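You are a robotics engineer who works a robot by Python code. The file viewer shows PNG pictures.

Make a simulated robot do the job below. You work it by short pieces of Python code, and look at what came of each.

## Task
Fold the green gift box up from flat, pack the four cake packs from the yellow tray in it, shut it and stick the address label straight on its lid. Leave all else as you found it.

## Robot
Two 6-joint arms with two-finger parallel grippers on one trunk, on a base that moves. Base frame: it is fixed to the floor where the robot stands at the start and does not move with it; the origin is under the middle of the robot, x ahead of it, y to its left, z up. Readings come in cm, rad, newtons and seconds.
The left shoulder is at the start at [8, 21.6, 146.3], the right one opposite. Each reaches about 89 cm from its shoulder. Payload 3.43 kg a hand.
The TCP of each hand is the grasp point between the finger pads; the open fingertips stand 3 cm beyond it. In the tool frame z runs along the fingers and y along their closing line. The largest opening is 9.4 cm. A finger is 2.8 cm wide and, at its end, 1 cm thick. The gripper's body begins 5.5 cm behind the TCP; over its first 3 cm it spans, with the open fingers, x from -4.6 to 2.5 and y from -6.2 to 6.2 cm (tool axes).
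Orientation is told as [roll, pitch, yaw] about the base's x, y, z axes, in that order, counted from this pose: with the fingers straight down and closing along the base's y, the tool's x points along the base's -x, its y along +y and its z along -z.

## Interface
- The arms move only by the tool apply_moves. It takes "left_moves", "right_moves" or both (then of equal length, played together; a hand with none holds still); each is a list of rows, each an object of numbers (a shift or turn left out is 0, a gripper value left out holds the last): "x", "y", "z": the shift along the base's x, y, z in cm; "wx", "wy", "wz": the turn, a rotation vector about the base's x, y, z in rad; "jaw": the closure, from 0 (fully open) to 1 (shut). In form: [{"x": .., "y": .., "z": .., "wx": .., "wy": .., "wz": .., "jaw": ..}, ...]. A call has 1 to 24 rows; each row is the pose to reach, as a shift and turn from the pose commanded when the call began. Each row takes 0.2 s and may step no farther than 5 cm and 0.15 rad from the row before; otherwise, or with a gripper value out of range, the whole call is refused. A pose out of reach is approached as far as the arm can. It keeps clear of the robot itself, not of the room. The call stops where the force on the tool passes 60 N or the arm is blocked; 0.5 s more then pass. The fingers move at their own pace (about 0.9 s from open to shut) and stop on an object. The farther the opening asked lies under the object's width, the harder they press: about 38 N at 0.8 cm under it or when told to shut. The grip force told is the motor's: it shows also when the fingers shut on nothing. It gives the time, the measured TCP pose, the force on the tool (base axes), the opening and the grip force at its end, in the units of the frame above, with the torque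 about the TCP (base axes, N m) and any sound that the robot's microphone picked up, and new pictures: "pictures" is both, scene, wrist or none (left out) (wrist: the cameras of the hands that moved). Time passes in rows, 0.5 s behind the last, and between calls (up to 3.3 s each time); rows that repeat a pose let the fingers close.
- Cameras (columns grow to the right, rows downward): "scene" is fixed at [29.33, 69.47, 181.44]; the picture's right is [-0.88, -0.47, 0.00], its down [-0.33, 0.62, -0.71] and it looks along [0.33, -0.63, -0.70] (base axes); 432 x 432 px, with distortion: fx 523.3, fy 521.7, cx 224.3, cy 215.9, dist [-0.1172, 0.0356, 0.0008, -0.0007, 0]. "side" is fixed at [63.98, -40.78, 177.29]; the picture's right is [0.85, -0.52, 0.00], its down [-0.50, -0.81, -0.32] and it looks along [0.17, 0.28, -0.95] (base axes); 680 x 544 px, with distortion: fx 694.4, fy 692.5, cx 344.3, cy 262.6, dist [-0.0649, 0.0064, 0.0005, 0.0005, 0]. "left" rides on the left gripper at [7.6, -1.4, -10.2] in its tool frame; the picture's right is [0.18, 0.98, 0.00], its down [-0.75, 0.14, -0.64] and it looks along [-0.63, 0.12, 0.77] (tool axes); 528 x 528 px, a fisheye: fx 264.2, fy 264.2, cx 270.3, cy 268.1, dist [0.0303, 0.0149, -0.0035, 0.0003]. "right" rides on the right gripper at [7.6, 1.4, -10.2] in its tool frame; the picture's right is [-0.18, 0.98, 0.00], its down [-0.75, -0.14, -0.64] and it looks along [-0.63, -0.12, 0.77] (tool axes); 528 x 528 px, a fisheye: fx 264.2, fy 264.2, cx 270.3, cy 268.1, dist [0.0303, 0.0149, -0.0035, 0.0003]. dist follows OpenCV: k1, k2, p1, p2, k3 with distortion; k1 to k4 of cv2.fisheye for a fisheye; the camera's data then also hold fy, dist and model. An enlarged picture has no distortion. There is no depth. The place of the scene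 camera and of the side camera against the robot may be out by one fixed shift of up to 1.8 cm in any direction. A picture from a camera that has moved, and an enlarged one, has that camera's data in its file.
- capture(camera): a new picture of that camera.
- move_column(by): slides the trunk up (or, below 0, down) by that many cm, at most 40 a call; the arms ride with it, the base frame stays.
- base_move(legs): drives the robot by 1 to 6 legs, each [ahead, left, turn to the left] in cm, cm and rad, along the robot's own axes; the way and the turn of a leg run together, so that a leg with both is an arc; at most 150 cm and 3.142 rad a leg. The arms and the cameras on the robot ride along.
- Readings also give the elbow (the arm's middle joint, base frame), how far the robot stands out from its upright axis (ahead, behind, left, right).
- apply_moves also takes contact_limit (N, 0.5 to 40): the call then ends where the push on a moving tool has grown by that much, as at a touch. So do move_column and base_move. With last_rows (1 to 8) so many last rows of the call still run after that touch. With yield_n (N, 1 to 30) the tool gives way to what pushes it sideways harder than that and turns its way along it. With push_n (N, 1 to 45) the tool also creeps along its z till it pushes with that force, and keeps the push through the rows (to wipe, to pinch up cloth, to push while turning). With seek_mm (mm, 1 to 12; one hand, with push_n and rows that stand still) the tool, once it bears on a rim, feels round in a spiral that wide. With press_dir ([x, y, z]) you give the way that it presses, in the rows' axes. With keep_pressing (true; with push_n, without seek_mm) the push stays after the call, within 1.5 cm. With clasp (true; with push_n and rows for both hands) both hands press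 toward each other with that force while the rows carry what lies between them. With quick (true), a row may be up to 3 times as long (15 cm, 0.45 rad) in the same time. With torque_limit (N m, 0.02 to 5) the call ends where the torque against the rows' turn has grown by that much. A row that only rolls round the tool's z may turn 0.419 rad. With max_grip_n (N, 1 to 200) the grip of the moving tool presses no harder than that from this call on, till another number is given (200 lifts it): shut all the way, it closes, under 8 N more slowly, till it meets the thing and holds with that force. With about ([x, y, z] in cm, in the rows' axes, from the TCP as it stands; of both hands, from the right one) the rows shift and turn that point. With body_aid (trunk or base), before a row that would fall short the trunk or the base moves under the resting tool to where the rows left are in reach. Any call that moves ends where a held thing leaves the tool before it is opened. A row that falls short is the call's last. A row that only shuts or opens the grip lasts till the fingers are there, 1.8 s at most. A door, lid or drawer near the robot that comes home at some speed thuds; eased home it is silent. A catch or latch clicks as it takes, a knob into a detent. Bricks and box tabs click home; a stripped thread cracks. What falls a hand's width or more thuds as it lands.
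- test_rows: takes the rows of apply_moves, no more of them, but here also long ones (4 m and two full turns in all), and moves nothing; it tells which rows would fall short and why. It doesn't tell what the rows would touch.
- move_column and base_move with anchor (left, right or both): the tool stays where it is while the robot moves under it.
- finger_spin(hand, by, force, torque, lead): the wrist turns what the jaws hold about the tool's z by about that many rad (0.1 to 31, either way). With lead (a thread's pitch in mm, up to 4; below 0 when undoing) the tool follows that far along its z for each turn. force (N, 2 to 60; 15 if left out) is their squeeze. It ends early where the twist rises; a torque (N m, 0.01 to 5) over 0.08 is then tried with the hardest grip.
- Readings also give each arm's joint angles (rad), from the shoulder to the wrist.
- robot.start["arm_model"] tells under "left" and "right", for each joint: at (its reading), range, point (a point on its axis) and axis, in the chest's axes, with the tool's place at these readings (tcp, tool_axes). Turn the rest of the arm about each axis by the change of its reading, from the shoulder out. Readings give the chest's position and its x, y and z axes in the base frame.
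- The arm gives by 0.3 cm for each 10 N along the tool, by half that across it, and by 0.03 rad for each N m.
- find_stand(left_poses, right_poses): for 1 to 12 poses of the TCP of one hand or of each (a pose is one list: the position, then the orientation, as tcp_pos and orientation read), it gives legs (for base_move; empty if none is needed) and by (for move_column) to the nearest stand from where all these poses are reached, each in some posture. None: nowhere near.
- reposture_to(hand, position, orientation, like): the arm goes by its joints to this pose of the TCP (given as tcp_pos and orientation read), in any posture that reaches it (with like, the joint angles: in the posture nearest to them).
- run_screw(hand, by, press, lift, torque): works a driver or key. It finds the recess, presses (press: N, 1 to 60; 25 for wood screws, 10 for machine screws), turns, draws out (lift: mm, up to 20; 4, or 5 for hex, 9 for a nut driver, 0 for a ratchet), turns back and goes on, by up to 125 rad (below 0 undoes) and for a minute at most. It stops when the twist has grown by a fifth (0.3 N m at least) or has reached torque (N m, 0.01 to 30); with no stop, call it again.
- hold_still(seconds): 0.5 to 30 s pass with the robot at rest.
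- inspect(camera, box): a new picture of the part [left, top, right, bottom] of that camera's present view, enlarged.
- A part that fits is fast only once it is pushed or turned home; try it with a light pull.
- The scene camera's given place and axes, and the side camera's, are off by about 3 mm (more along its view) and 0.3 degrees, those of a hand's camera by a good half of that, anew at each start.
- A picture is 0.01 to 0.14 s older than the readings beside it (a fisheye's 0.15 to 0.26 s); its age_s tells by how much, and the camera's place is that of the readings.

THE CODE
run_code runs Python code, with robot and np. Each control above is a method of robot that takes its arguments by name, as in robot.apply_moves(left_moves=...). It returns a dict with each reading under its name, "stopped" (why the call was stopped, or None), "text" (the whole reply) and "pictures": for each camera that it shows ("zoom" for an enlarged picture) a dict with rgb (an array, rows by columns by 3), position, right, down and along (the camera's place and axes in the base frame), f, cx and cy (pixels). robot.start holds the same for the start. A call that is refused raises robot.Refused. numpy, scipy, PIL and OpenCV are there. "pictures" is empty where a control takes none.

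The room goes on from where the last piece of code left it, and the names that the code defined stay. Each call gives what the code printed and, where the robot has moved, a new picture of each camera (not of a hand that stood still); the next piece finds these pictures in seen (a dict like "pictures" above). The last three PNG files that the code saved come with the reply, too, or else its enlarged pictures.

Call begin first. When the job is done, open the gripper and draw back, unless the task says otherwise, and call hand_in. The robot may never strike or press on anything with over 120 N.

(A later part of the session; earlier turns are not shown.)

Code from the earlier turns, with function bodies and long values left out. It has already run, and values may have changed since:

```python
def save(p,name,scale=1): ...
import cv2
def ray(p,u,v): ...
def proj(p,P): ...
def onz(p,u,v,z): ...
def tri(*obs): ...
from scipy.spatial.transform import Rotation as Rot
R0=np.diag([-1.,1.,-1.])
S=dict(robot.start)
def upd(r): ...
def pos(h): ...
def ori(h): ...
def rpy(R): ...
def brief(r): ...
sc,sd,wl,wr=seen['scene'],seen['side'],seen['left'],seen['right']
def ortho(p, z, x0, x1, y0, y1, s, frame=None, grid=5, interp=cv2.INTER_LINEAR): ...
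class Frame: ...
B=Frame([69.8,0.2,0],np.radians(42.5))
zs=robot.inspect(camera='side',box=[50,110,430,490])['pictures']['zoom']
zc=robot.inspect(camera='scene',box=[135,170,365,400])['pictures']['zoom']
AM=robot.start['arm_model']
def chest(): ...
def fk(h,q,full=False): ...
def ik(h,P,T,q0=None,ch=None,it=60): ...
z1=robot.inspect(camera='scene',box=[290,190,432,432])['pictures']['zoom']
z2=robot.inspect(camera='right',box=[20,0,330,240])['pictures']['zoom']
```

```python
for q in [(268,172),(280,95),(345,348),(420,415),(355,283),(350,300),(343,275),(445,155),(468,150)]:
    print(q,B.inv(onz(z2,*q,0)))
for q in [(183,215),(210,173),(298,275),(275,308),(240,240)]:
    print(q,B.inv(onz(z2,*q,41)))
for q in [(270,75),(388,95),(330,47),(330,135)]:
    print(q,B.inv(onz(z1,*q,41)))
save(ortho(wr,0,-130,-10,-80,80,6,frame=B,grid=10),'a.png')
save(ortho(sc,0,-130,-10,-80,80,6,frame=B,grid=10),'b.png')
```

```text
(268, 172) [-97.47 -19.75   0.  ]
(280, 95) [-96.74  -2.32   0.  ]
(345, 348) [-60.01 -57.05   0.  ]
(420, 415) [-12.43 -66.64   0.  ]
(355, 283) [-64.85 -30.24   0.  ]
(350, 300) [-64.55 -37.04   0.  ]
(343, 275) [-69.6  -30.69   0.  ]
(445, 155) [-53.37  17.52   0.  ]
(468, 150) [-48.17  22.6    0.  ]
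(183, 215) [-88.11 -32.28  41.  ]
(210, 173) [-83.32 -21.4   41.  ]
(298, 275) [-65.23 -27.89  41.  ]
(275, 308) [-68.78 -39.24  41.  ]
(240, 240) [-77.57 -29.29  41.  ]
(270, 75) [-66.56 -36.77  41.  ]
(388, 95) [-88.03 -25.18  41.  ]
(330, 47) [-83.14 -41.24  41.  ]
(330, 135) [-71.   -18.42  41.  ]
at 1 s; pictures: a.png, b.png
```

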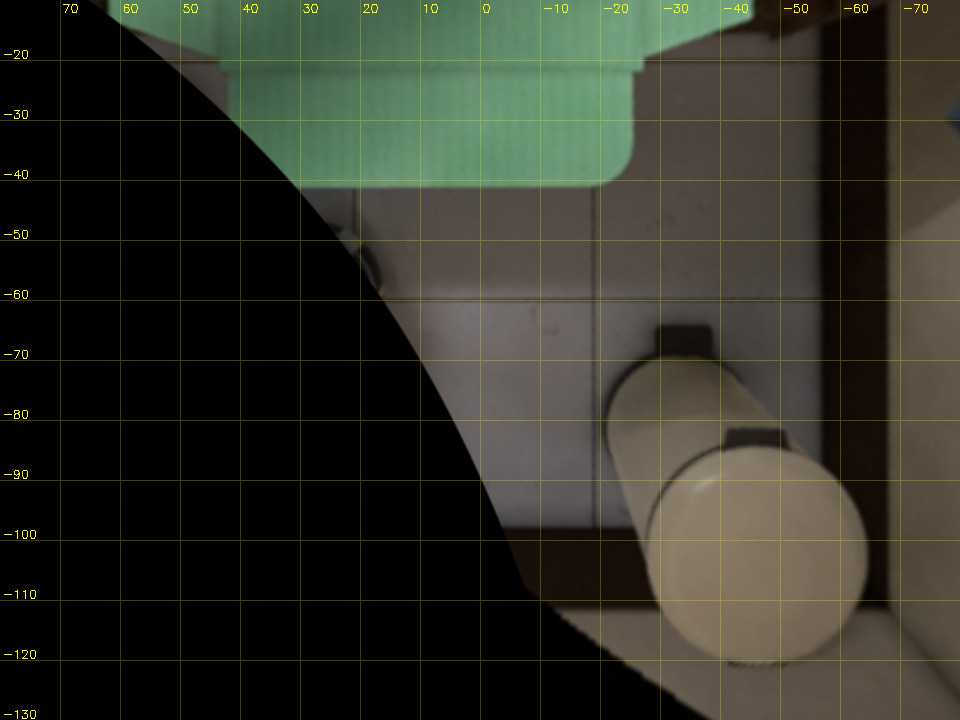

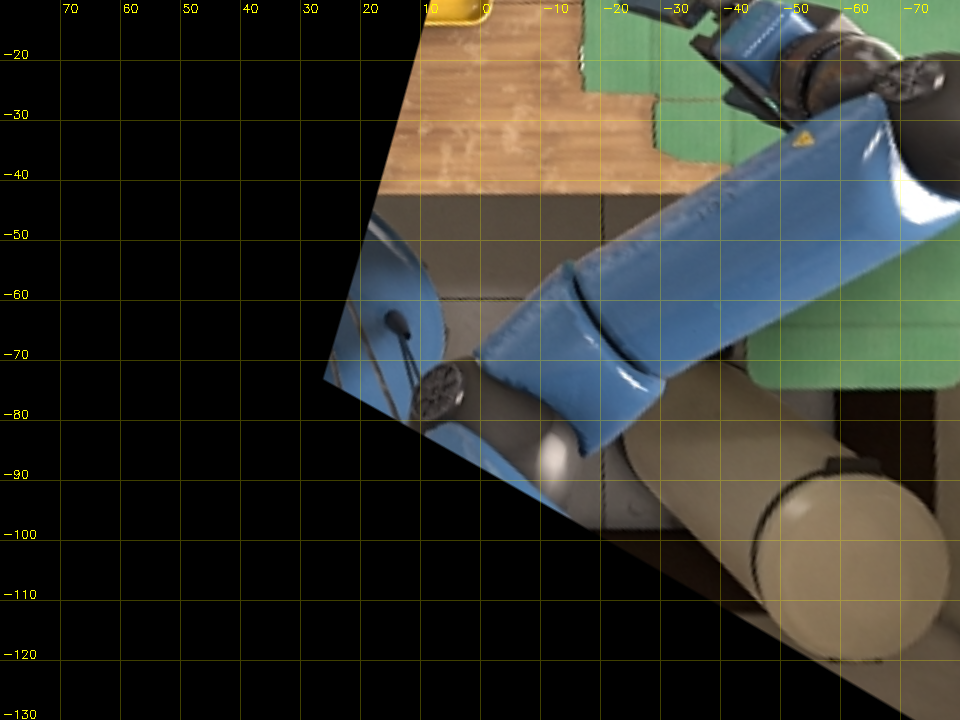

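```python
def base_to(xb,yb,hb,**kw):
    x,y,h=S['robot x, y, heading'];T=B([xb,yb,0]);d=T[:2]-[x,y]
    leg=[float(d[0]*np.cos(h)+d[1]*np.sin(h)),float(-d[0]*np.sin(h)+d[1]*np.cos(h)),float(B.yaw+hb-h)]
    r=upd(robot.base_move(legs=[leg],**kw))
    x,y,h=S['robot x, y, heading'];print(leg,r['stopped'],B.inv([x,y,0]),h-B.yaw,S['stands out']);return r
r=base_to(-56,45,-B.yaw)
r=base_to(-56,45,0)
r=base_to(-56,25,0)
print(r['text'])
```

```text
[-2.0304149887333334, -4.339640976570694, 0.002] None [-56.15  45.36   0.  ] -0.7367649320975901 [60.7, 35.4, 34.1, 34.1]
[0.3500775556643198, -0.16732394205135273, 0.7367649320975901] None [-55.95  44.77   0.  ] 0.013235067902409914 [60.9, 39.9, 34.8, 34.9]
[-0.3102802966724738, -19.77076650816587, -0.013235067902409914] None [-55.97  25.46   0.  ] 0.0012350679024099032 [60.9, 39.9, 32.9, 38.2]
time_s: 7.2
left_tcp_pos: [34.26, 32.61, 102.08]
left_orientation: [-0.005, -0.004, 0.747]
left_contact_force: [0.2, 0.1, -0.3]
left_moment: [-0.01, -0.04, -0.02]
left_opening: 9.4
left_grip_force: 0.1
left_joint angles: [0.014, 0.274, 0.0, 1.74, 0.002, -2.009, -0.012]
left_elbow: [12.45, 11.42, 112.5]
right_tcp_pos: [70.48, 0.23, 101.95]
right_orientation: [-0.002, 0.001, 0.747]
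right_contact_force: [-0.1, 0.5, 0.5]
right_moment: [0.0, -0.06, -0.01]
right_opening: 9.4
right_grip_force: 0.0
right_joint angles: [0.096, 0.401, 0.0, 1.541, 0.0, -1.943, -0.098]
right_elbow: [46.08, -18.75, 114.33]
trunk travel left (down, up): [-79.5, 4.5]
robot x, y, heading: [11.33, -18.84, 0.743]
stands out: [60.9, 39.9, 32.9, 38.2]
chest position: [11.26, -18.67, 146.32]
chest axes: [[0.7341, 0.6791, -0.0002], [-0.6791, 0.7341, -0.0033], [-0.0021, 0.0026, 1.0]]
at 7 s; pictures: scene, right, left, side
```

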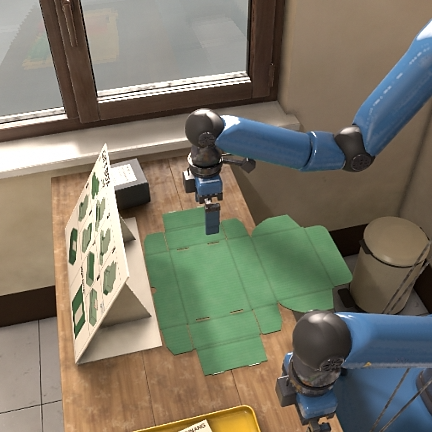

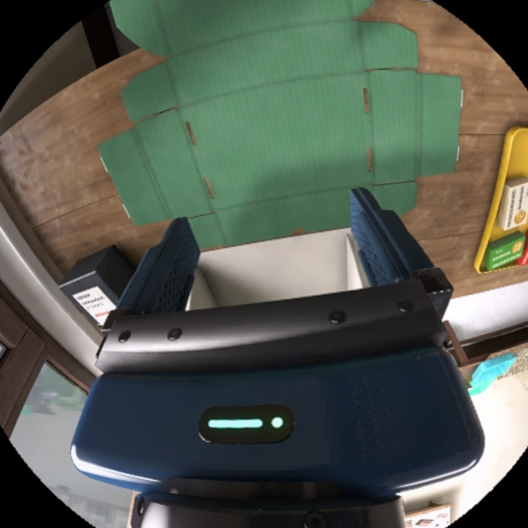

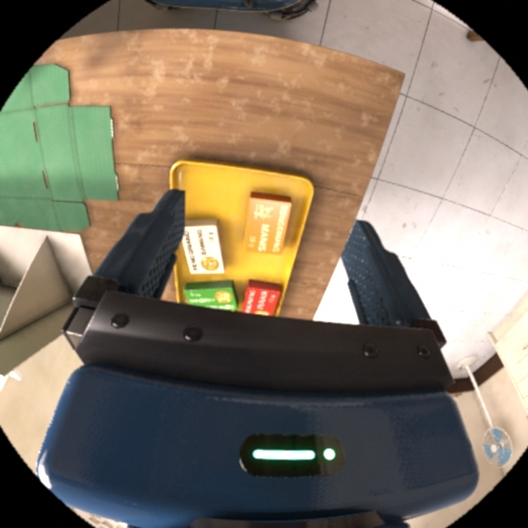

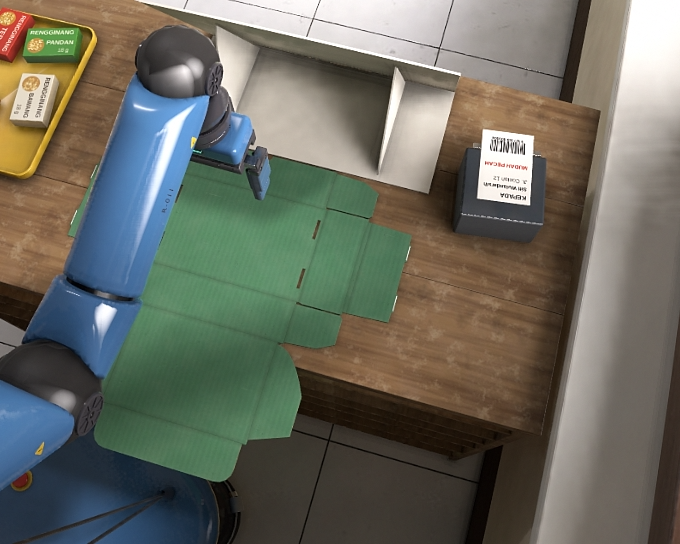

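```python
r=base_to(-53.5,9,0)
print(r['text'])
```

```text
[2.4515073995499197, -16.46703928310419, -0.0012350679024099032] None [-53.49   9.36   0.  ] -0.0017649320975900995 [60.9, 38.2, 35.7, 36.4]
time_s: 9.3
left_tcp_pos: [47.39, 22.17, 102.24]
left_orientation: [0.001, -0.006, 0.745]
left_contact_force: [0.7, -0.1, 0.1]
left_moment: [-0.01, -0.01, 0.0]
left_opening: 9.4
left_grip_force: 0.1
left_joint angles: [0.014, 0.274, 0.0, 1.74, 0.0, -2.009, -0.012]
left_elbow: [25.23, 1.37, 112.47]
right_tcp_pos: [83.53, -10.21, 101.99]
right_orientation: [0.002, 0.0, 0.745]
right_contact_force: [1.5, -0.4, 0.0]
right_moment: [0.01, -0.01, 0.02]
right_opening: 9.4
right_grip_force: 0.0
right_joint angles: [0.098, 0.401, 0.0, 1.541, 0.0, -1.943, -0.098]
right_elbow: [58.83, -29.18, 114.41]
trunk travel left (down, up): [-79.5, 4.5]
robot x, y, heading: [24.04, -29.03, 0.74]
stands out: [60.9, 38.2, 35.7, 36.4]
chest position: [24.28, -29.21, 146.31]
chest axes: [[0.7349, 0.6781, -0.0003], [-0.6781, 0.7349, 0.0009], [0.0008, -0.0005, 1.0]]
at 9 s; pictures: scene, right, left, side
```

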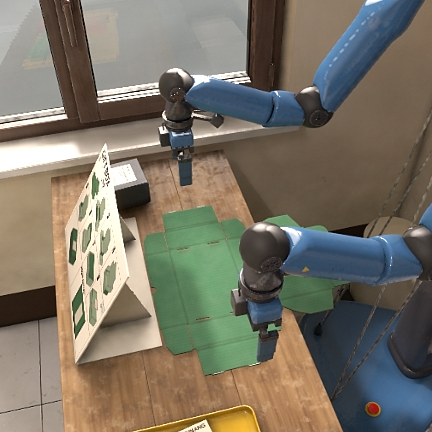

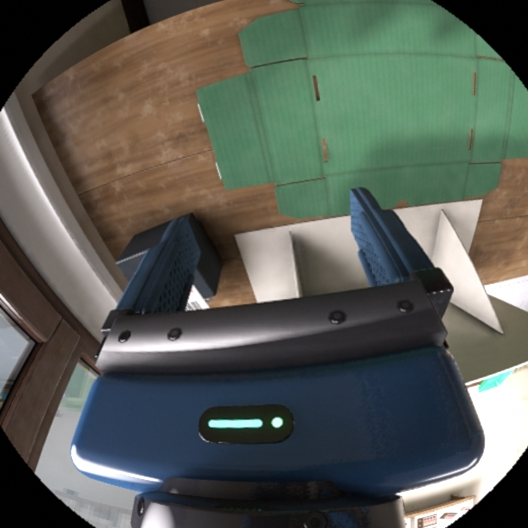

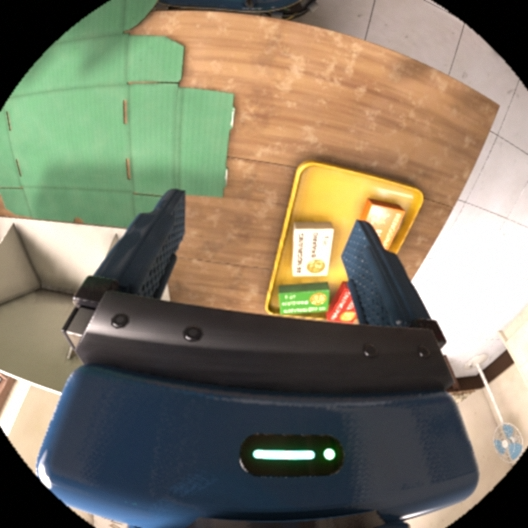

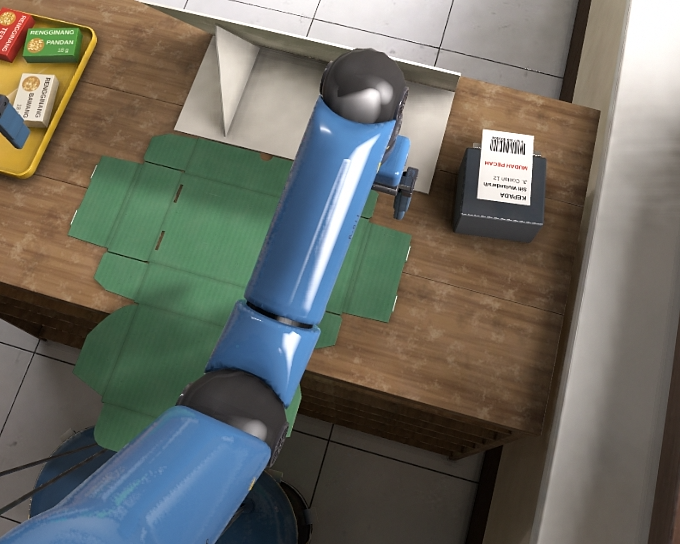

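```python
wl,wr=seen['left'],seen['right']
save(ortho(wr,79.4,-20,30,-40,20,18,frame=B,grid=5,interp=cv2.INTER_CUBIC),'a.png')
save(ortho(wl,79.4,-20,30,-5,65,15,frame=B,grid=5,interp=cv2.INTER_CUBIC),'b.png')
save(ortho(seen['side'],79.4,-20,45,-52,55,11,frame=B,grid=5,interp=cv2.INTER_CUBIC),'c.png')
```

```text
at 9 s; pictures: a.png, b.png, c.png
```

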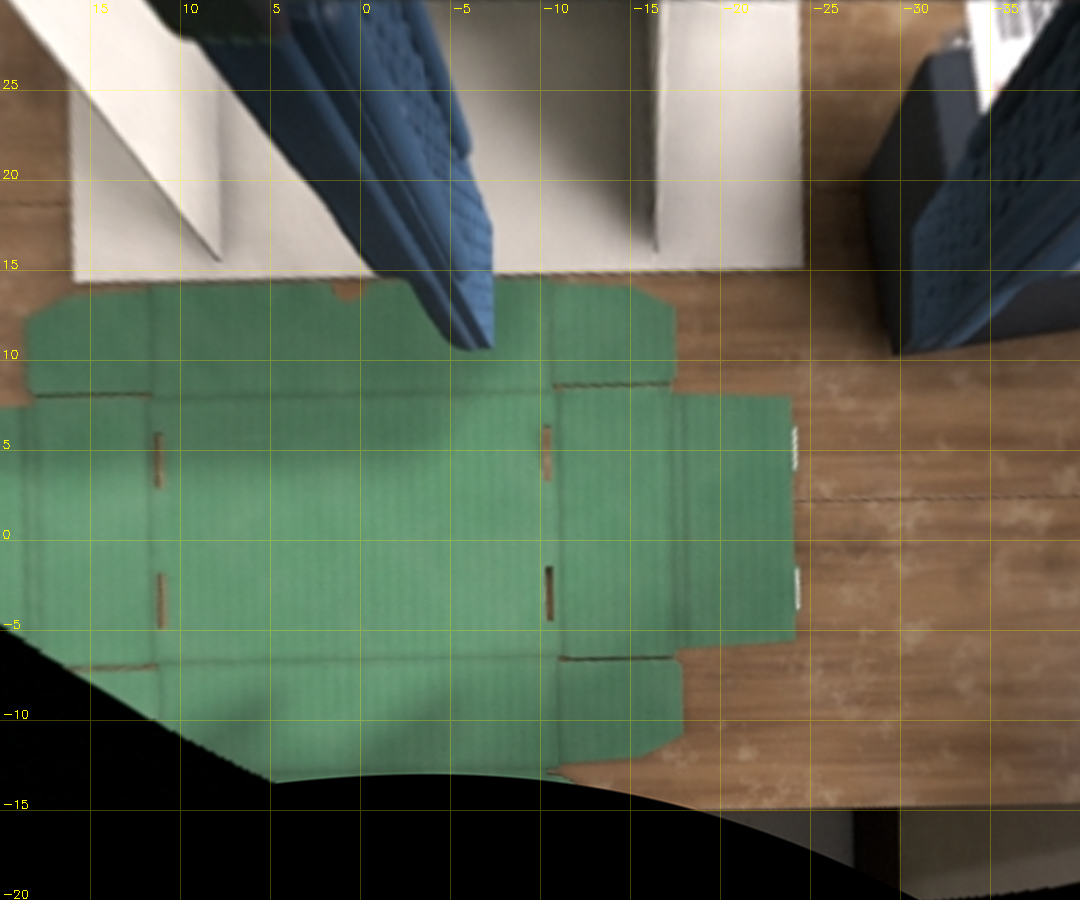

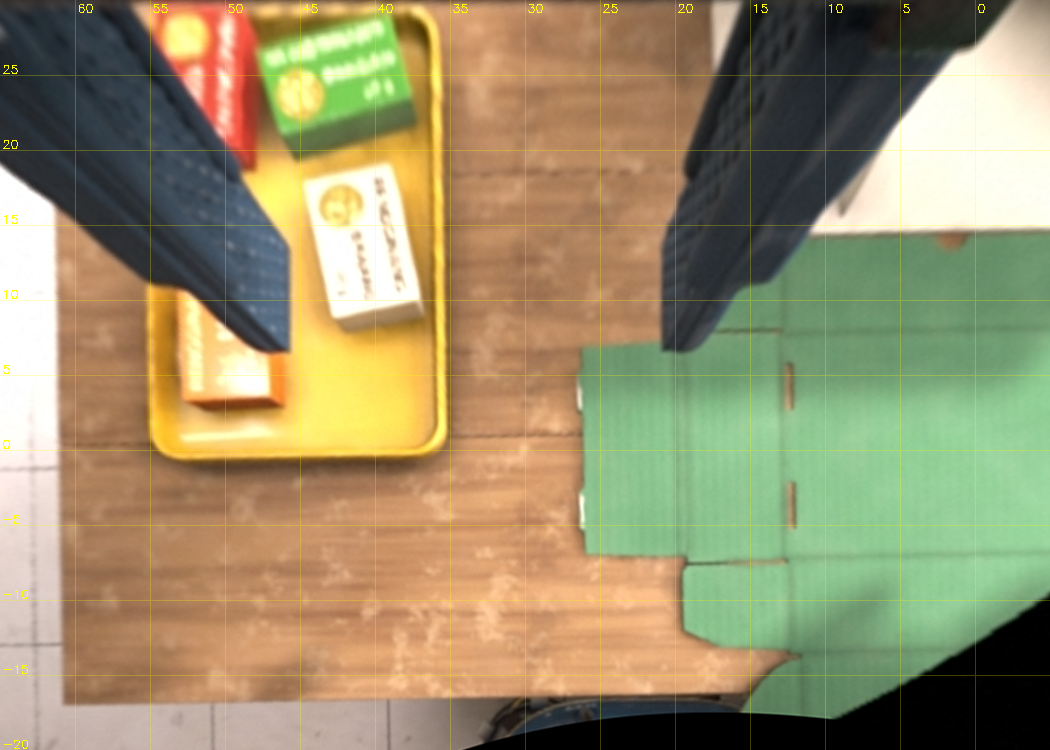

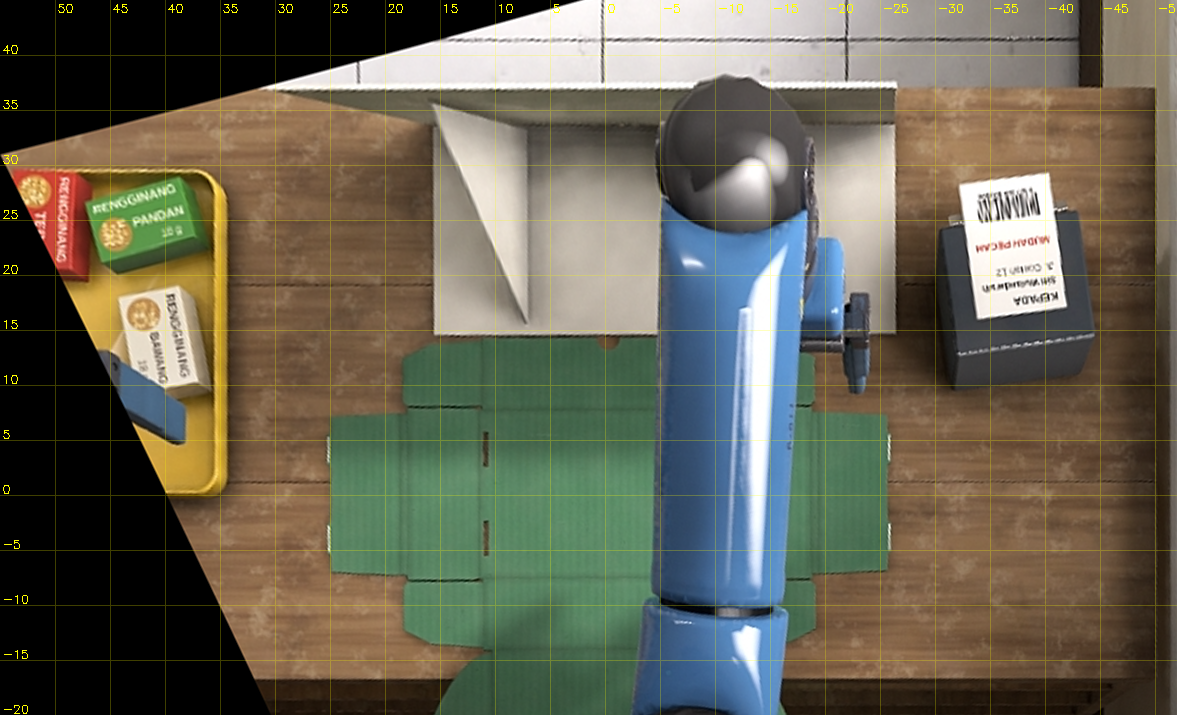

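```python
CMD={}
def sync(h=None):
    for k in ([h] if h else ['left','right']): CMD[k]=(B.inv(pos(k)),B.R.T@ori(k))
sync()
def bp(h): return B.inv(pos(h))
def bR(h): return B.R.T@ori(h)
def TR(z,y):
    z=np.array(z,float);z/=np.linalg.norm(z);y=np.array(y,float);y-=z*(y@z);y/=np.linalg.norm(y)
    return np.stack([np.cross(y,z),y,z],1)
def rot(ax,deg):
    v={'x':[1,0,0],'y':[0,1,0],'z':[0,0,1]}[ax] if isinstance(ax,str) else np.array(ax,float)/np.linalg.norm(ax)
    return Rot.from_rotvec(np.radians(deg)*np.array(v,float)).as_matrix()
def DN(yaw=0): return rot('z',yaw)@R0
def jw(op): return float(np.clip(1-op/9.4,0,1))
def st(r=None):
    if r is not None:
        print(f"t={r['time_s']} stop={r['stopped']}")
        for l in r['text'].split('\n'):
            if any(w in l.lower() for w in('sound','click','short','reach','heard','microphone','thud','crack','left the','slip')): print('  !!',l)
    for h in('left','right'):
        R=bR(h)
        print(f" {h[0]} p={bp(h)} z={R[:,2]} y={R[:,1]} F={B.R.T@np.array(S[h+'_contact_force'])} M={B.R.T@np.array(S[h+'_moment'])} op={S[h+'_opening']} g={S[h+'_grip_force']}")
def plan(L,Rr,step,astep):
    # L,Rr: lists of waypoints (p,R[,opening]); None entries keep
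    W={'left':L,'right':Rr};W={h:(w if isinstance(w,list) else [w]) for h,w in W.items() if w is not None}
    n=max(len(w) for w in W.values());cur={h:CMD[h] for h in W};out={h:[] for h in W}
    for i in range(n):
        tg={};k=1
        for h,w in W.items():
            e=w[i] if i<len(w) and w[i] is not None else (None,None)
            p=cur[h][0] if e[0] is None else np.array(e[0],float);R=cur[h][1] if e[1] is None else e[1]
            rv=Rot.from_matrix(R@cur[h][1].T).as_rotvec()
            tg[h]=(p,R,e[2] if len(e)>2 else None,rv)
            k=max(k,int(np.ceil(np.linalg.norm(p-cur[h][0])/step-1e-6)),int(np.ceil(np.linalg.norm(rv)/astep-1e-6)))
        for h,(p,R,o,rv) in tg.items():
            for j in range(1,k+1):
                out[h].append((cur[h][0]+(p-cur[h][0])*j/k,Rot.from_rotvec(rv*j/k).as_matrix()@cur[h][1],o))
            cur[h]=(p,R)
    return out
def rows(h,ps):
    p0,Ra=CMD[h];o=[]
    for p,R,op in ps:
        d=B.R@(p-p0);w=B.R@Rot.from_matrix(R@Ra.T).as_rotvec()
        e=dict(x=float(d[0]),y=float(d[1]),z=float(d[2]),wx=float(w[0]),wy=float(w[1]),wz=float(w[2]))
        if op is not None:e['jaw']=jw(op)
        o.append(e)
    return o
def check(out,verbose=True):
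    ok=True
    for h,ps in out.items():
        q=None;worst=0;qs=[]
        for i,(p,R,o) in enumerate(ps):
            q,e,pts=ik(h,B(p),B.R@R,q);qs.append(q)
            if e>0.3:
                if verbose:print('IK fail',h,i,len(ps),p,round(e,2),q)
                ok=False;break
    return ok
def mv(L=None,R=None,step=3.0,astep=0.12,quiet=False,force=False,**kw):
    out=plan(L,R,step,astep)
    if not force and not check(out): raise RuntimeError('IK')
    n=len(next(iter(out.values())));r=None
    for a in range(0,n,24):
        args={h+'_moves':rows(h,ps[a:a+24]) for h,ps in out.items()}
        r=upd(robot.apply_moves(**args,**kw))
        bad=r['stopped'] is not None or 'out of reach' in r['text']
        for h,ps in out.items():
            if bad or 'push_n' in kw or 'yield_n' in kw: sync(h)
            else: CMD[h]=ps[a:a+24][-1][:2]
        if bad: break
        if a+24<n and ('sound' in r['text'].lower()): st(r)
    if not quiet or bad: st(r)
    return r
def col(by):
    r=upd(robot.move_column(by=by));sync();print(r['stopped'],S['chest position']);return r
def grip(L=None,R=None,**kw):
    return mv(None if L is None else (None,None,L),None if R is None else (None,None,R),**kw)
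st()
col(-8)
r=mv(L=([-4,31,90],DN(0),0.0),R=([3,-8,92],DN(0)))
print(r['text'])
r=mv(L=([-4,31,83.5],DN(0)),quiet=True)
r=mv(L=([-4,31,80],DN(0)),step=0.3,contact_limit=3)
print(r['text'])
```

```text
l p=[ -1.68  31.34 102.24] z=[ 0.01  0.   -1.  ] y=[-0.  1.  0.] F=[ 0.45 -0.55  0.1 ] M=[-0.01 -0.    0.  ] op=9.4 g=0.1
 r p=[  3.09 -16.95 101.99] z=[-0.  0. -1.] y=[-0.  1.  0.] F=[ 0.84 -1.31  0.  ] M=[ 0.   -0.01  0.02] op=9.4 g=0.0
None [24.25, -28.96, 138.26]
t=12.2 stop=None
 l p=[-4.28 30.99 90.14] z=[ 0.  0. -1.] y=[-0.  1.  0.] F=[-0.04  0.85 -0.9 ] M=[ 0.02 -0.02 -0.02] op=0.0 g=27.8
 r p=[ 3.04 -7.99 91.87] z=[ 0. -0. -1.] y=[-0.  1. -0.] F=[0.26 0.44 0.  ] M=[-0.01 -0.04  0.  ] op=9.4 g=0.0
time_s: 12.2
left_tcp_pos: [45.71, 20.16, 90.14]
left_orientation: [0.001, -0.002, 0.745]
left_contact_force: [-0.6, 0.6, -0.9]
left_moment: [0.03, 0.0, -0.02]
left_opening: 0.0
left_grip_force: 27.8
left_joint angles: [0.0, 0.18, 0.0, 1.74, 0.0, -1.916, 0.0]
left_elbow: [23.1, -1.21, 103.12]
right_tcp_pos: [77.44, -3.64, 91.87]
right_orientation: [-0.002, 0.0, 0.745]
right_contact_force: [-0.1, 0.5, 0.0]
right_moment: [0.02, -0.03, 0.0]
right_opening: 9.4
right_grip_force: 0.0
right_joint angles: [-0.086, 0.387, 0.0, 1.497, -0.002, -1.885, 0.086]
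right_elbow: [56.31, -26.94, 105.86]
left joints allow a turn about the tool's z of: [2.967, -2.967]
right joints allow a turn about the tool's z of: [2.793, -2.967]
trunk travel left (down, up): [-71.5, 12.5]
robot x, y, heading: [24.01, -29.0, 0.74]
stands out: [60.9, 38.2, 35.7, 36.4]
chest position: [24.25, -28.99, 138.26]
chest axes: [[0.7348, 0.6783, -0.0001], [-0.6783, 0.7348, 0.0], [0.0001, 0.0001, 1.0]]
t=16.0 stop=stopped in row 11 (left hand): the force on the tool changed by as much as was asked; the commanded pose now lies on the row's line, as far along as the tool got
 l p=[-4.12 30.84 81.02] z=[ 0.  0. -1.] y=[-0.  1.  0.] F=[ 0.17 -0.7   0.7 ] M=[-0.03  0.01  0.03] op=0.0 g=27.6
 r p=[ 3.03 -8.01 91.84] z=[ 0. -0. -1.] y=[-0.  1. -0.] F=[ 0.18 -0.98  0.4 ] M=[0.01 0.   0.01] op=9.4 g=0.1
time_s: 16.0
left_tcp_pos: [45.93, 20.15, 81.02]
left_orientation: [0.001, -0.002, 0.745]
left_contact_force: [0.6, -0.4, 0.7]
left_moment: [-0.03, -0.01, 0.03]
left_opening: 0.0
left_grip_force: 27.6
left_joint angles: [-0.002, 0.155, 0.0, 1.482, 0.0, -1.637, 0.002]
left_elbow: [22.33, -1.27, 103.16]
right_tcp_pos: [77.45, -3.66, 91.84]
right_orientation: [-0.001, 0.0, 0.745]
right_contact_force: [0.8, -0.6, 0.4]
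right_moment: [0.01, 0.01, 0.01]
right_opening: 9.4
right_grip_force: 0.1
right_joint angles: [-0.084, 0.387, 0.0, 1.496, 0.0, -1.883, 0.084]
right_elbow: [56.31, -26.94, 105.86]
left joints allow a turn about the tool's z of: [2.967, -2.967]
trunk travel left (down, up): [-71.4, 12.6]
robot x, y, heading: [24.01, -29.0, 0.74]
stands out: [60.9, 38.2, 35.7, 36.4]
chest position: [24.24, -29.0, 138.26]
chest axes: [[0.7347, 0.6784, 0.0], [-0.6784, 0.7347, 0.0001], [0.0001, 0.0, 1.0]]
stopped in row 11 (left hand): the force on the tool changed by as much as was asked; the commanded pose now lies on the row's line, as far along as the tool got
at 16 s; pictures: scene, right, left, side
```

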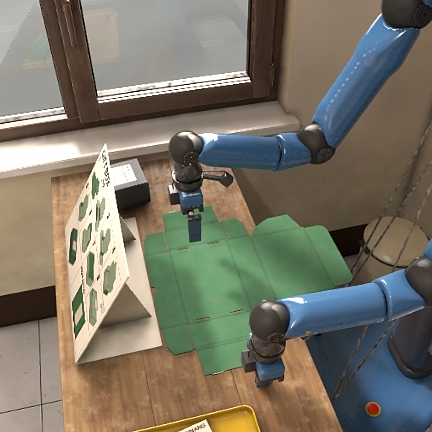

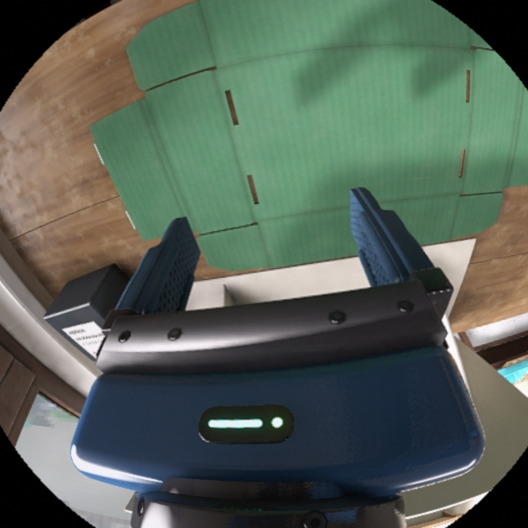

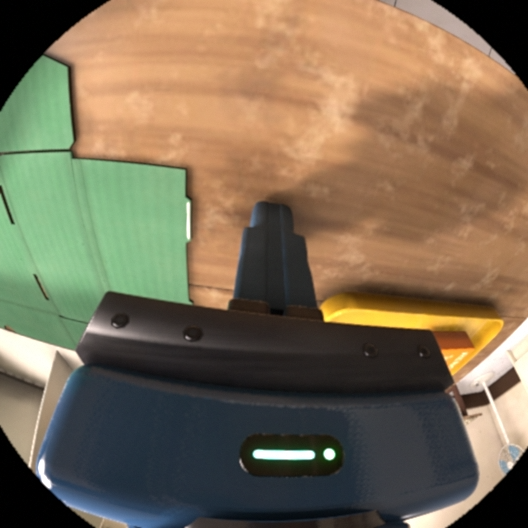

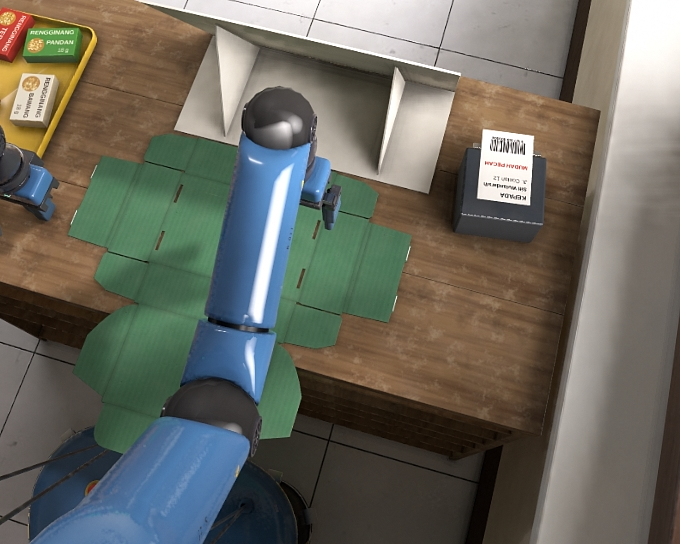

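```python
wl2,wr2=seen['left'],seen['right']
z=robot.inspect(camera='left',box=[130,130,330,330])['pictures']['zoom'];save(z,'a.png')
for nm,a_,b_ in [('slotRb',(316,88),(232,107)),('slotRf',(325,150),(253,189)),('slotLb',(475,83),(468,86)),('slotLf',(471,139),(461,163))]:
    X,e=tri((wr,*a_),(wr2,*b_));print(nm,B.inv(X),e)
X,e=tri((wl,235,94),(wl2,187,168));print('corner',B.inv(X),e)
X,e=tri((wl,184,88),(wl2,73,154));print('corner',B.inv(X),e)
save(ortho(wr2,78.3,-12,22,-30,22,22,frame=B,grid=5,interp=cv2.INTER_CUBIC),'b.png')
save(ortho(wl2,78.3,-16,12,5,45,22,frame=B,grid=5,interp=cv2.INTER_CUBIC),'c.png')
```

```text
slotRb [ -2.99 -10.28  77.77] [0.12, 0.12]
slotRf [  5.17 -10.11  77.82] [0.11, 0.11]
slotLb [-3.56 10.45 80.28] [0.08, 0.08]
slotLf [ 5.   13.1  77.07] [0.14, 0.14]
corner [-6.82 25.93 78.04] [0.04, 0.04]
corner [-7.24 19.7  78.96] [0.33, 0.33]
at 16 s; pictures: a.png, b.png, c.png
```

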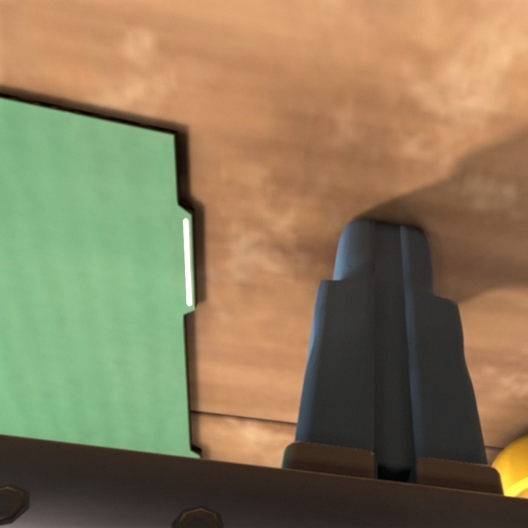

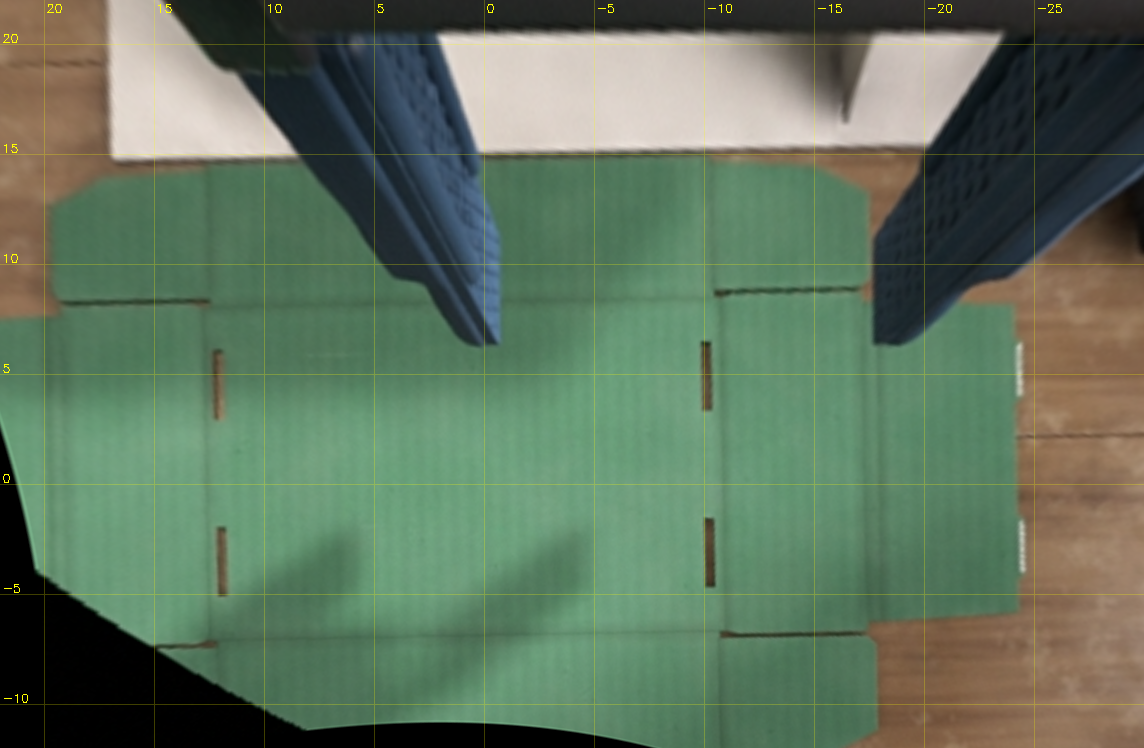

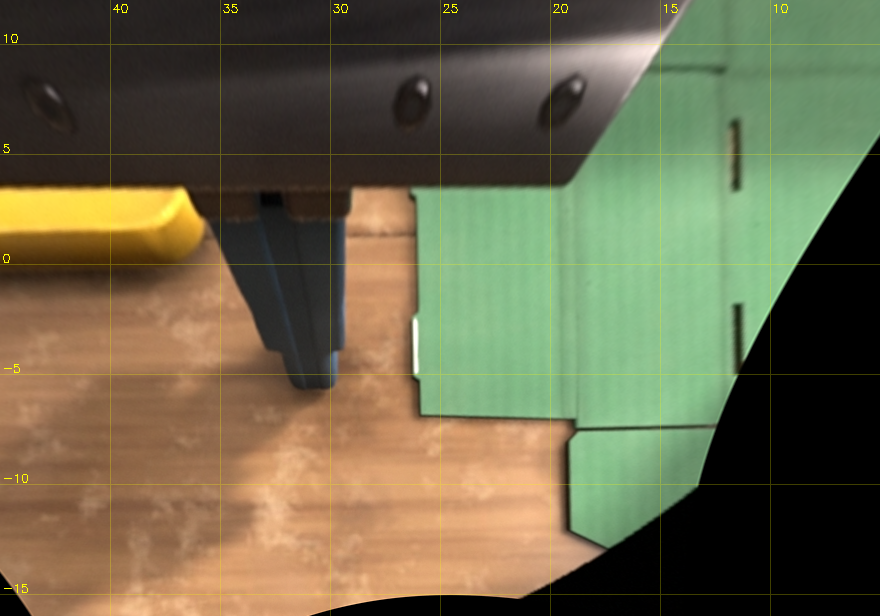

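```python
Bold=B
ROOM=Frame(Bold([0.15,-0.35,79.2]),Bold.yaw+np.radians(0.15))   # table frame as the fixed cameras see it
B=Frame(Bold([0.8,0.95,78.0]),Bold.yaw+np.radians(0.9))
sync()
def cam(p):
    # camera data in table frame
    fixed=np.linalg.norm(np.array(p['position'])-[29.33,69.47,181.44])<.1 or np.linalg.norm(np.array(p['position'])-[63.98,-40.78,177.29])<.1
    F=ROOM if fixed else B
    q=dict(p);q['position']=F.inv(p['position'])
    for k in('right','down','along'):q[k]=F.R.T@np.array(p[k])
    return q
def cap(c): return cam(robot.capture(camera=c)['pictures'][c])
def zoom(c,box): return cam(robot.inspect(camera=c,box=[int(v) for v in box])['pictures']['zoom'])
def zoomat(c,P,half):
    p=cap(c);u,v=proj(p,P);h,w=p['rgb'].shape[:2];hv=half*h/w
    u=np.clip(u,half,w-half);v=np.clip(v,hv,h-hv)
    return zoom(c,[u-half,v-hv,u+half,v+hv])
mv(L=[([-5,30,9],DN(0))],quiet=True)
mv(L=[([-4,24,12],DN(-90),9.4)],R=[([-2,-6,6],DN(0))])
r=mv(R=([-2,-6,3.8],None),quiet=True)
r=mv(R=([-2,-6,2.4],None),step=0.2,contact_limit=5)
```

```text
t=20.2 stop=None
 l p=[-3.98 24.07 12.02] z=[-0.    0.01 -1.  ] y=[ 1. -0. -0.] F=[ 0.23 -0.63 -0.5 ] M=[ 0.01 -0.01 -0.05] op=9.39 g=0.1
 r p=[-2.04 -5.97  6.1 ] z=[-0.  0. -1.] y=[ 0.  1. -0.] F=[ 0.92  0.1  -0.4 ] M=[-0.04  0.01 -0.01] op=9.4 g=0.1
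t=22.4 stop=stopped in row 5 (right hand): the force on the tool changed by as much as was asked; the commanded pose now lies on the row's line, as far along as the tool got
 l p=[-3.98 24.08 12.01] z=[-0.    0.01 -1.  ] y=[ 1.  0. -0.] F=[ 0.15 -0.42 -0.1 ] M=[-0.01 -0.   -0.02] op=9.39 g=0.1
 r p=[-2.15 -5.98  3.31] z=[ 0.  0. -1.] y=[0. 1. 0.] F=[ 0.95 -1.03  0.9 ] M=[-0.01  0.01 -0.03] op=9.4 g=0.0
at 22 s; pictures: scene, right, left, side
```

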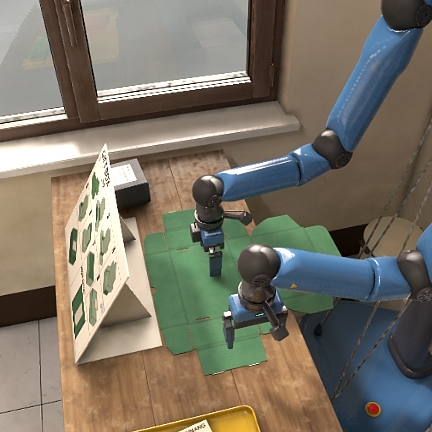

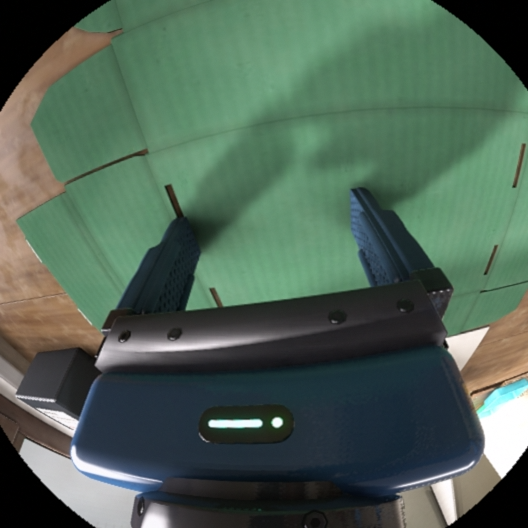

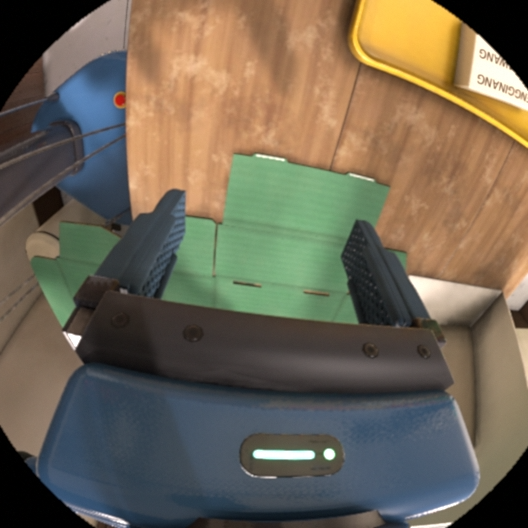

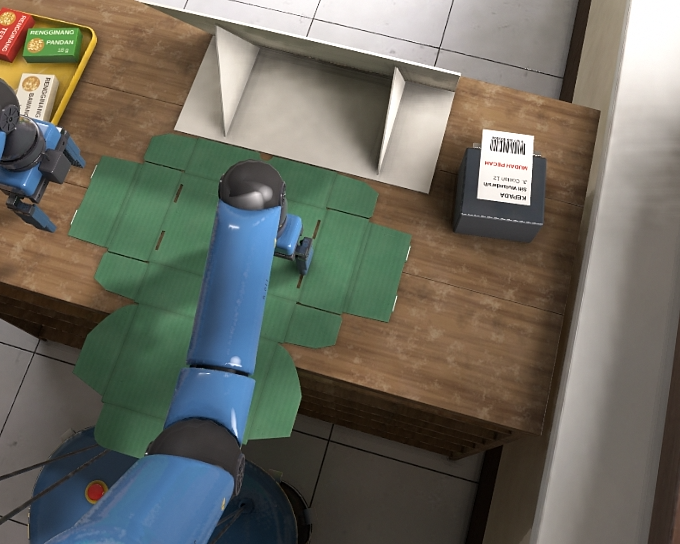

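```python
r=mv(R=[([-2.15,-6,3.05],None),(None,None),(None,None),(None,None)],step=0.2)
r=mv(R=[([-5.65,-4,3.05],None)],step=0.5)
save(ortho(cap('side'),0.2,-42,20,-32,36,14,grid=5,interp=cv2.INTER_CUBIC),'a.png')
```

```text
t=23.5 stop=None
 l p=[-3.97 24.04 11.93] z=[-0.  0. -1.] y=[ 1.  0. -0.] F=[-0.2 -0.5  0.4] M=[-0.01 -0.01 -0.02] op=9.39 g=0.2
 r p=[-2.15 -5.99  3.31] z=[ 0.  0. -1.] y=[0. 1. 0.] F=[-0.88  1.11  7.6 ] M=[ 0.01  0.01 -0.02] op=9.4 g=0.1
t=25.6 stop=None
 l p=[-4.05 24.06 11.96] z=[-0.    0.01 -1.  ] y=[ 1.  0. -0.] F=[0.07 0.07 0.3 ] M=[ 0.01 -0.05  0.01] op=9.39 g=0.1
 r p=[-5.43 -4.02  3.24] z=[ 0.  0. -1.] y=[0. 1. 0.] F=[ 3.79 -1.52  9.1 ] M=[-0.02 -0.01  0.02] op=9.39 g=0.0
at 26 s; pictures: scene, right, side, a.png
```

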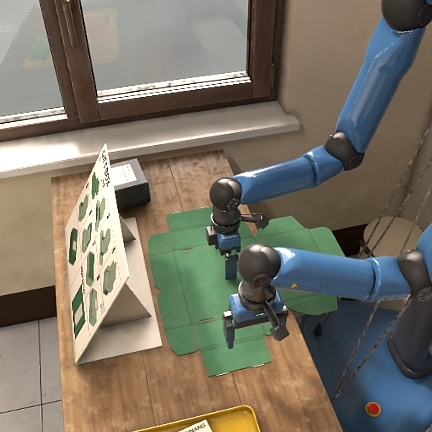

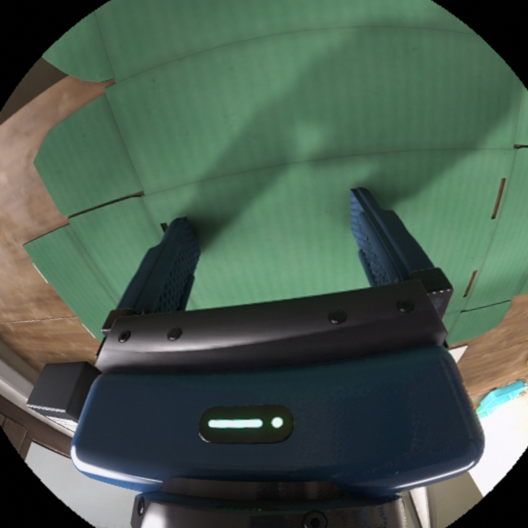

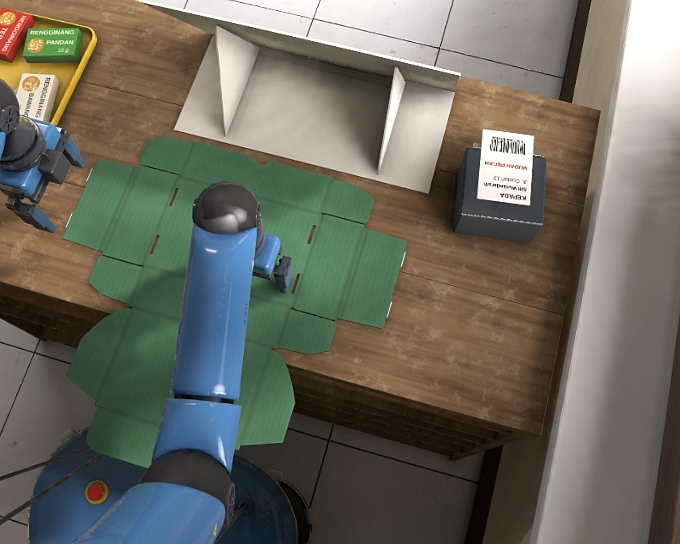

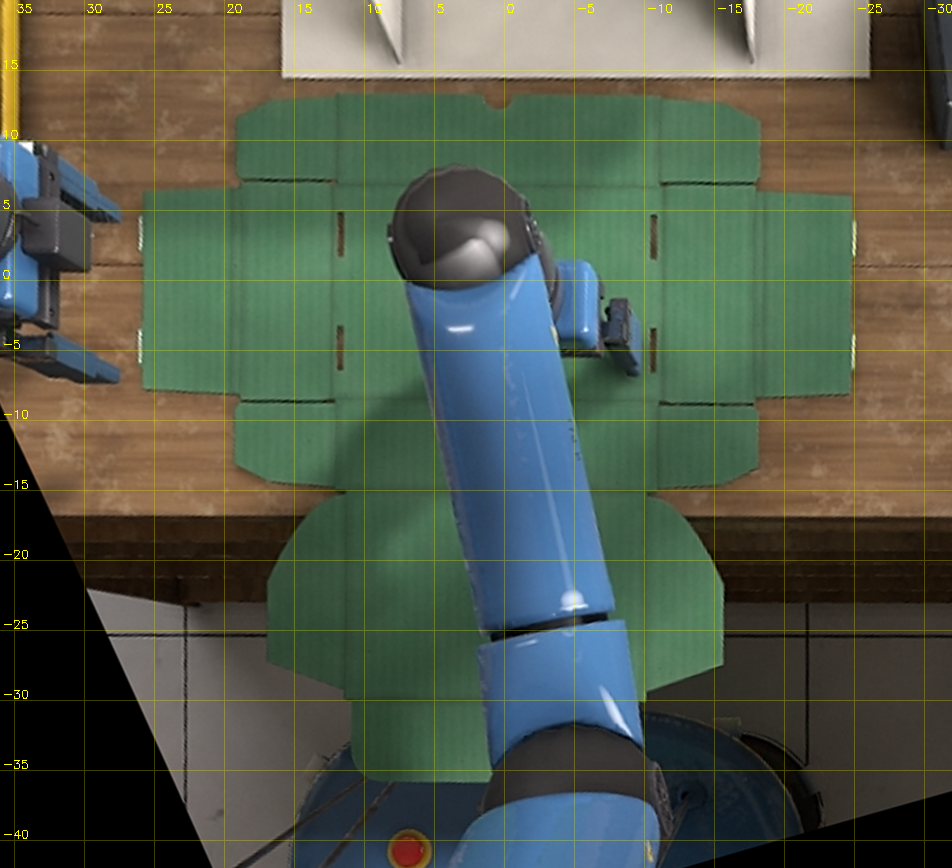

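```python
mv(R=[([-5.6,-4,6],None),([-3,-16,9],DN(90))],quiet=True)
RL=rot('y',3)@DN(-90)
print(RL)
def tip(h,P,R,side,op=9.4):
    # TCP such that the pad-side tip edge of finger (side=+1: tool +y) is at P
    return np.array(P,float)-R@np.array([0,side*op/2,3.0])
mv(L=[([2,8,10],RL),(tip('left',[13.45,1.5,2.0],RL,1),RL)])
save(zoomat('left',[13.4,1.5,0.5],70),'a.png')
save(zoomat('scene',[13.4,1.5,0.5],40),'b.png')
save(zoomat('right',[13.4,1.5,0.5],50),'c.png')
```

```text
[[-0.    1.   -0.05]
 [ 1.    0.    0.  ]
 [ 0.   -0.05 -1.  ]]
IK fail left 8 10 [7.19 3.12 6.43] 0.86 [-0.46  1.    0.    0.15  0.03 -1.19 -1.11]
Traceback (most recent call last):
  File "code16", line 7, in <module>
    mv(L=[([2,8,10],RL),(tip('left',[13.45,1.5,2.0],RL,1),RL)])
    ~~^^^^^^^^^^^^^^^^^^^^^^^^^^^^^^^^^^^^^^^^^^^^^^^^^^^^^^^^^
  File "code12", line 60, in mv
    if not force and not check(out): raise RuntimeError('IK')
                                     ^^^^^^^^^^^^^^^^^^^^^^^^
RuntimeError: IK
at 29 s; pictures: scene, right, side
```

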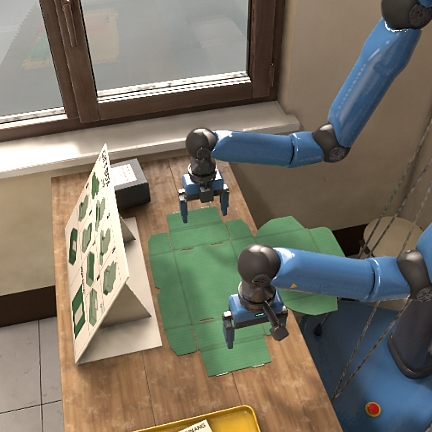

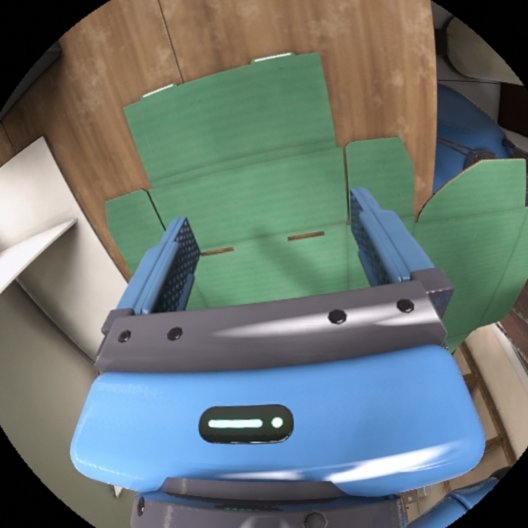

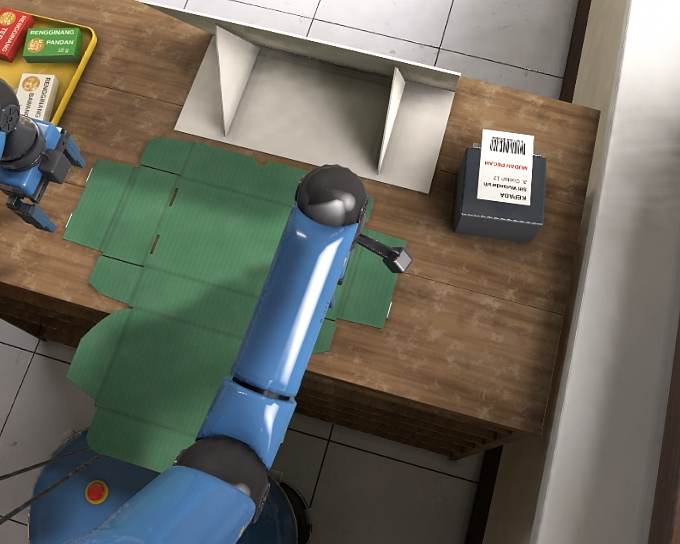

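```python
mv(L=([-3,24,17],None),R=([-2,-14,17],None),quiet=True)
col(-8)
print(B.inv(S['chest position']))
RR=rot('y',3)@DN(90)
mv(R=[([3,-5,8],RR),(tip('right',[13.45,-1.5,2.0],RR,-1),RR)])
save(zoomat('right',[13.4,-1.5,0.5],70),'a.png')
save(zoomat('scene',[13.4,-1.5,0.5],40),'b.png')
save(zoomat('side',[13.4,-1.5,0.5],60),'c.png')
```

```text
IK fail left 2 3 [-3. 24. 17.] 1.39 [-0.14  0.27  0.    1.78  0.   -2.01 -1.42]
IK fail right 2 3 [ -2. -14.  17.] 0.95 [ 0.02  0.3   0.    1.74 -0.   -2.01 -1.6 ]
Traceback (most recent call last):
  File "code17", line 1, in <module>
    mv(L=([-3,24,17],None),R=([-2,-14,17],None),quiet=True)
    ~~^^^^^^^^^^^^^^^^^^^^^^^^^^^^^^^^^^^^^^^^^^^^^^^^^^^^^
  File "code12", line 60, in mv
    if not force and not check(out): raise RuntimeError('IK')
                                     ^^^^^^^^^^^^^^^^^^^^^^^^
RuntimeError: IK
at 29 s; pictures: none, as the robot has not moved
```

```python
mv(L=([2,24,8],None),R=([0,-14,8],None),quiet=True)
r=upd(robot.move_column(by=-8,anchor='both'));sync();st(r)
print(B.inv(S['chest position']))
RR=rot('y',3)@DN(90)
mv(R=[([3,-5,8],RR),(tip('right',[13.45,-1.5,2.0],RR,-1),RR)])
save(zoomat('right',[13.4,-1.5,0.5],70),'a.png')
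save(zoomat('scene',[13.4,-1.5,0.5],40),'b.png')
save(zoomat('left',[13.4,-1.5,0.5],50),'c.png')
```

```text
t=31.9 stop=None
 l p=[ 2.05 24.1   8.05] z=[-0.    0.01 -1.  ] y=[ 1.  0. -0.] F=[-0.29  0.13 -0.3 ] M=[-0.04 -0.02  0.  ] op=9.39 g=0.0
 r p=[  0.17 -14.09   8.04] z=[-0. -0. -1.] y=[-1. -0.  0.] F=[ 0.29 -0.27  0.4 ] M=[0.03 0.02 0.05] op=9.4 g=0.0
[-53.99   9.16  52.42]
t=33.8 stop=None
 l p=[ 1.98 24.03  7.92] z=[-0.    0.01 -1.  ] y=[ 1.  0. -0.] F=[ 0.57 -0.13  0.6 ] M=[-0.01 -0.    0.  ] op=9.39 g=0.0
 r p=[ 8.94 -1.64  5.3 ] z=[-0.05  0.   -1.  ] y=[-1.   -0.    0.05] F=[0.28 0.15 0.5 ] M=[-0.01  0.01  0.  ] op=9.4 g=0.1
at 34 s; pictures: scene, right, left, side, a.png, b.png, c.png
```

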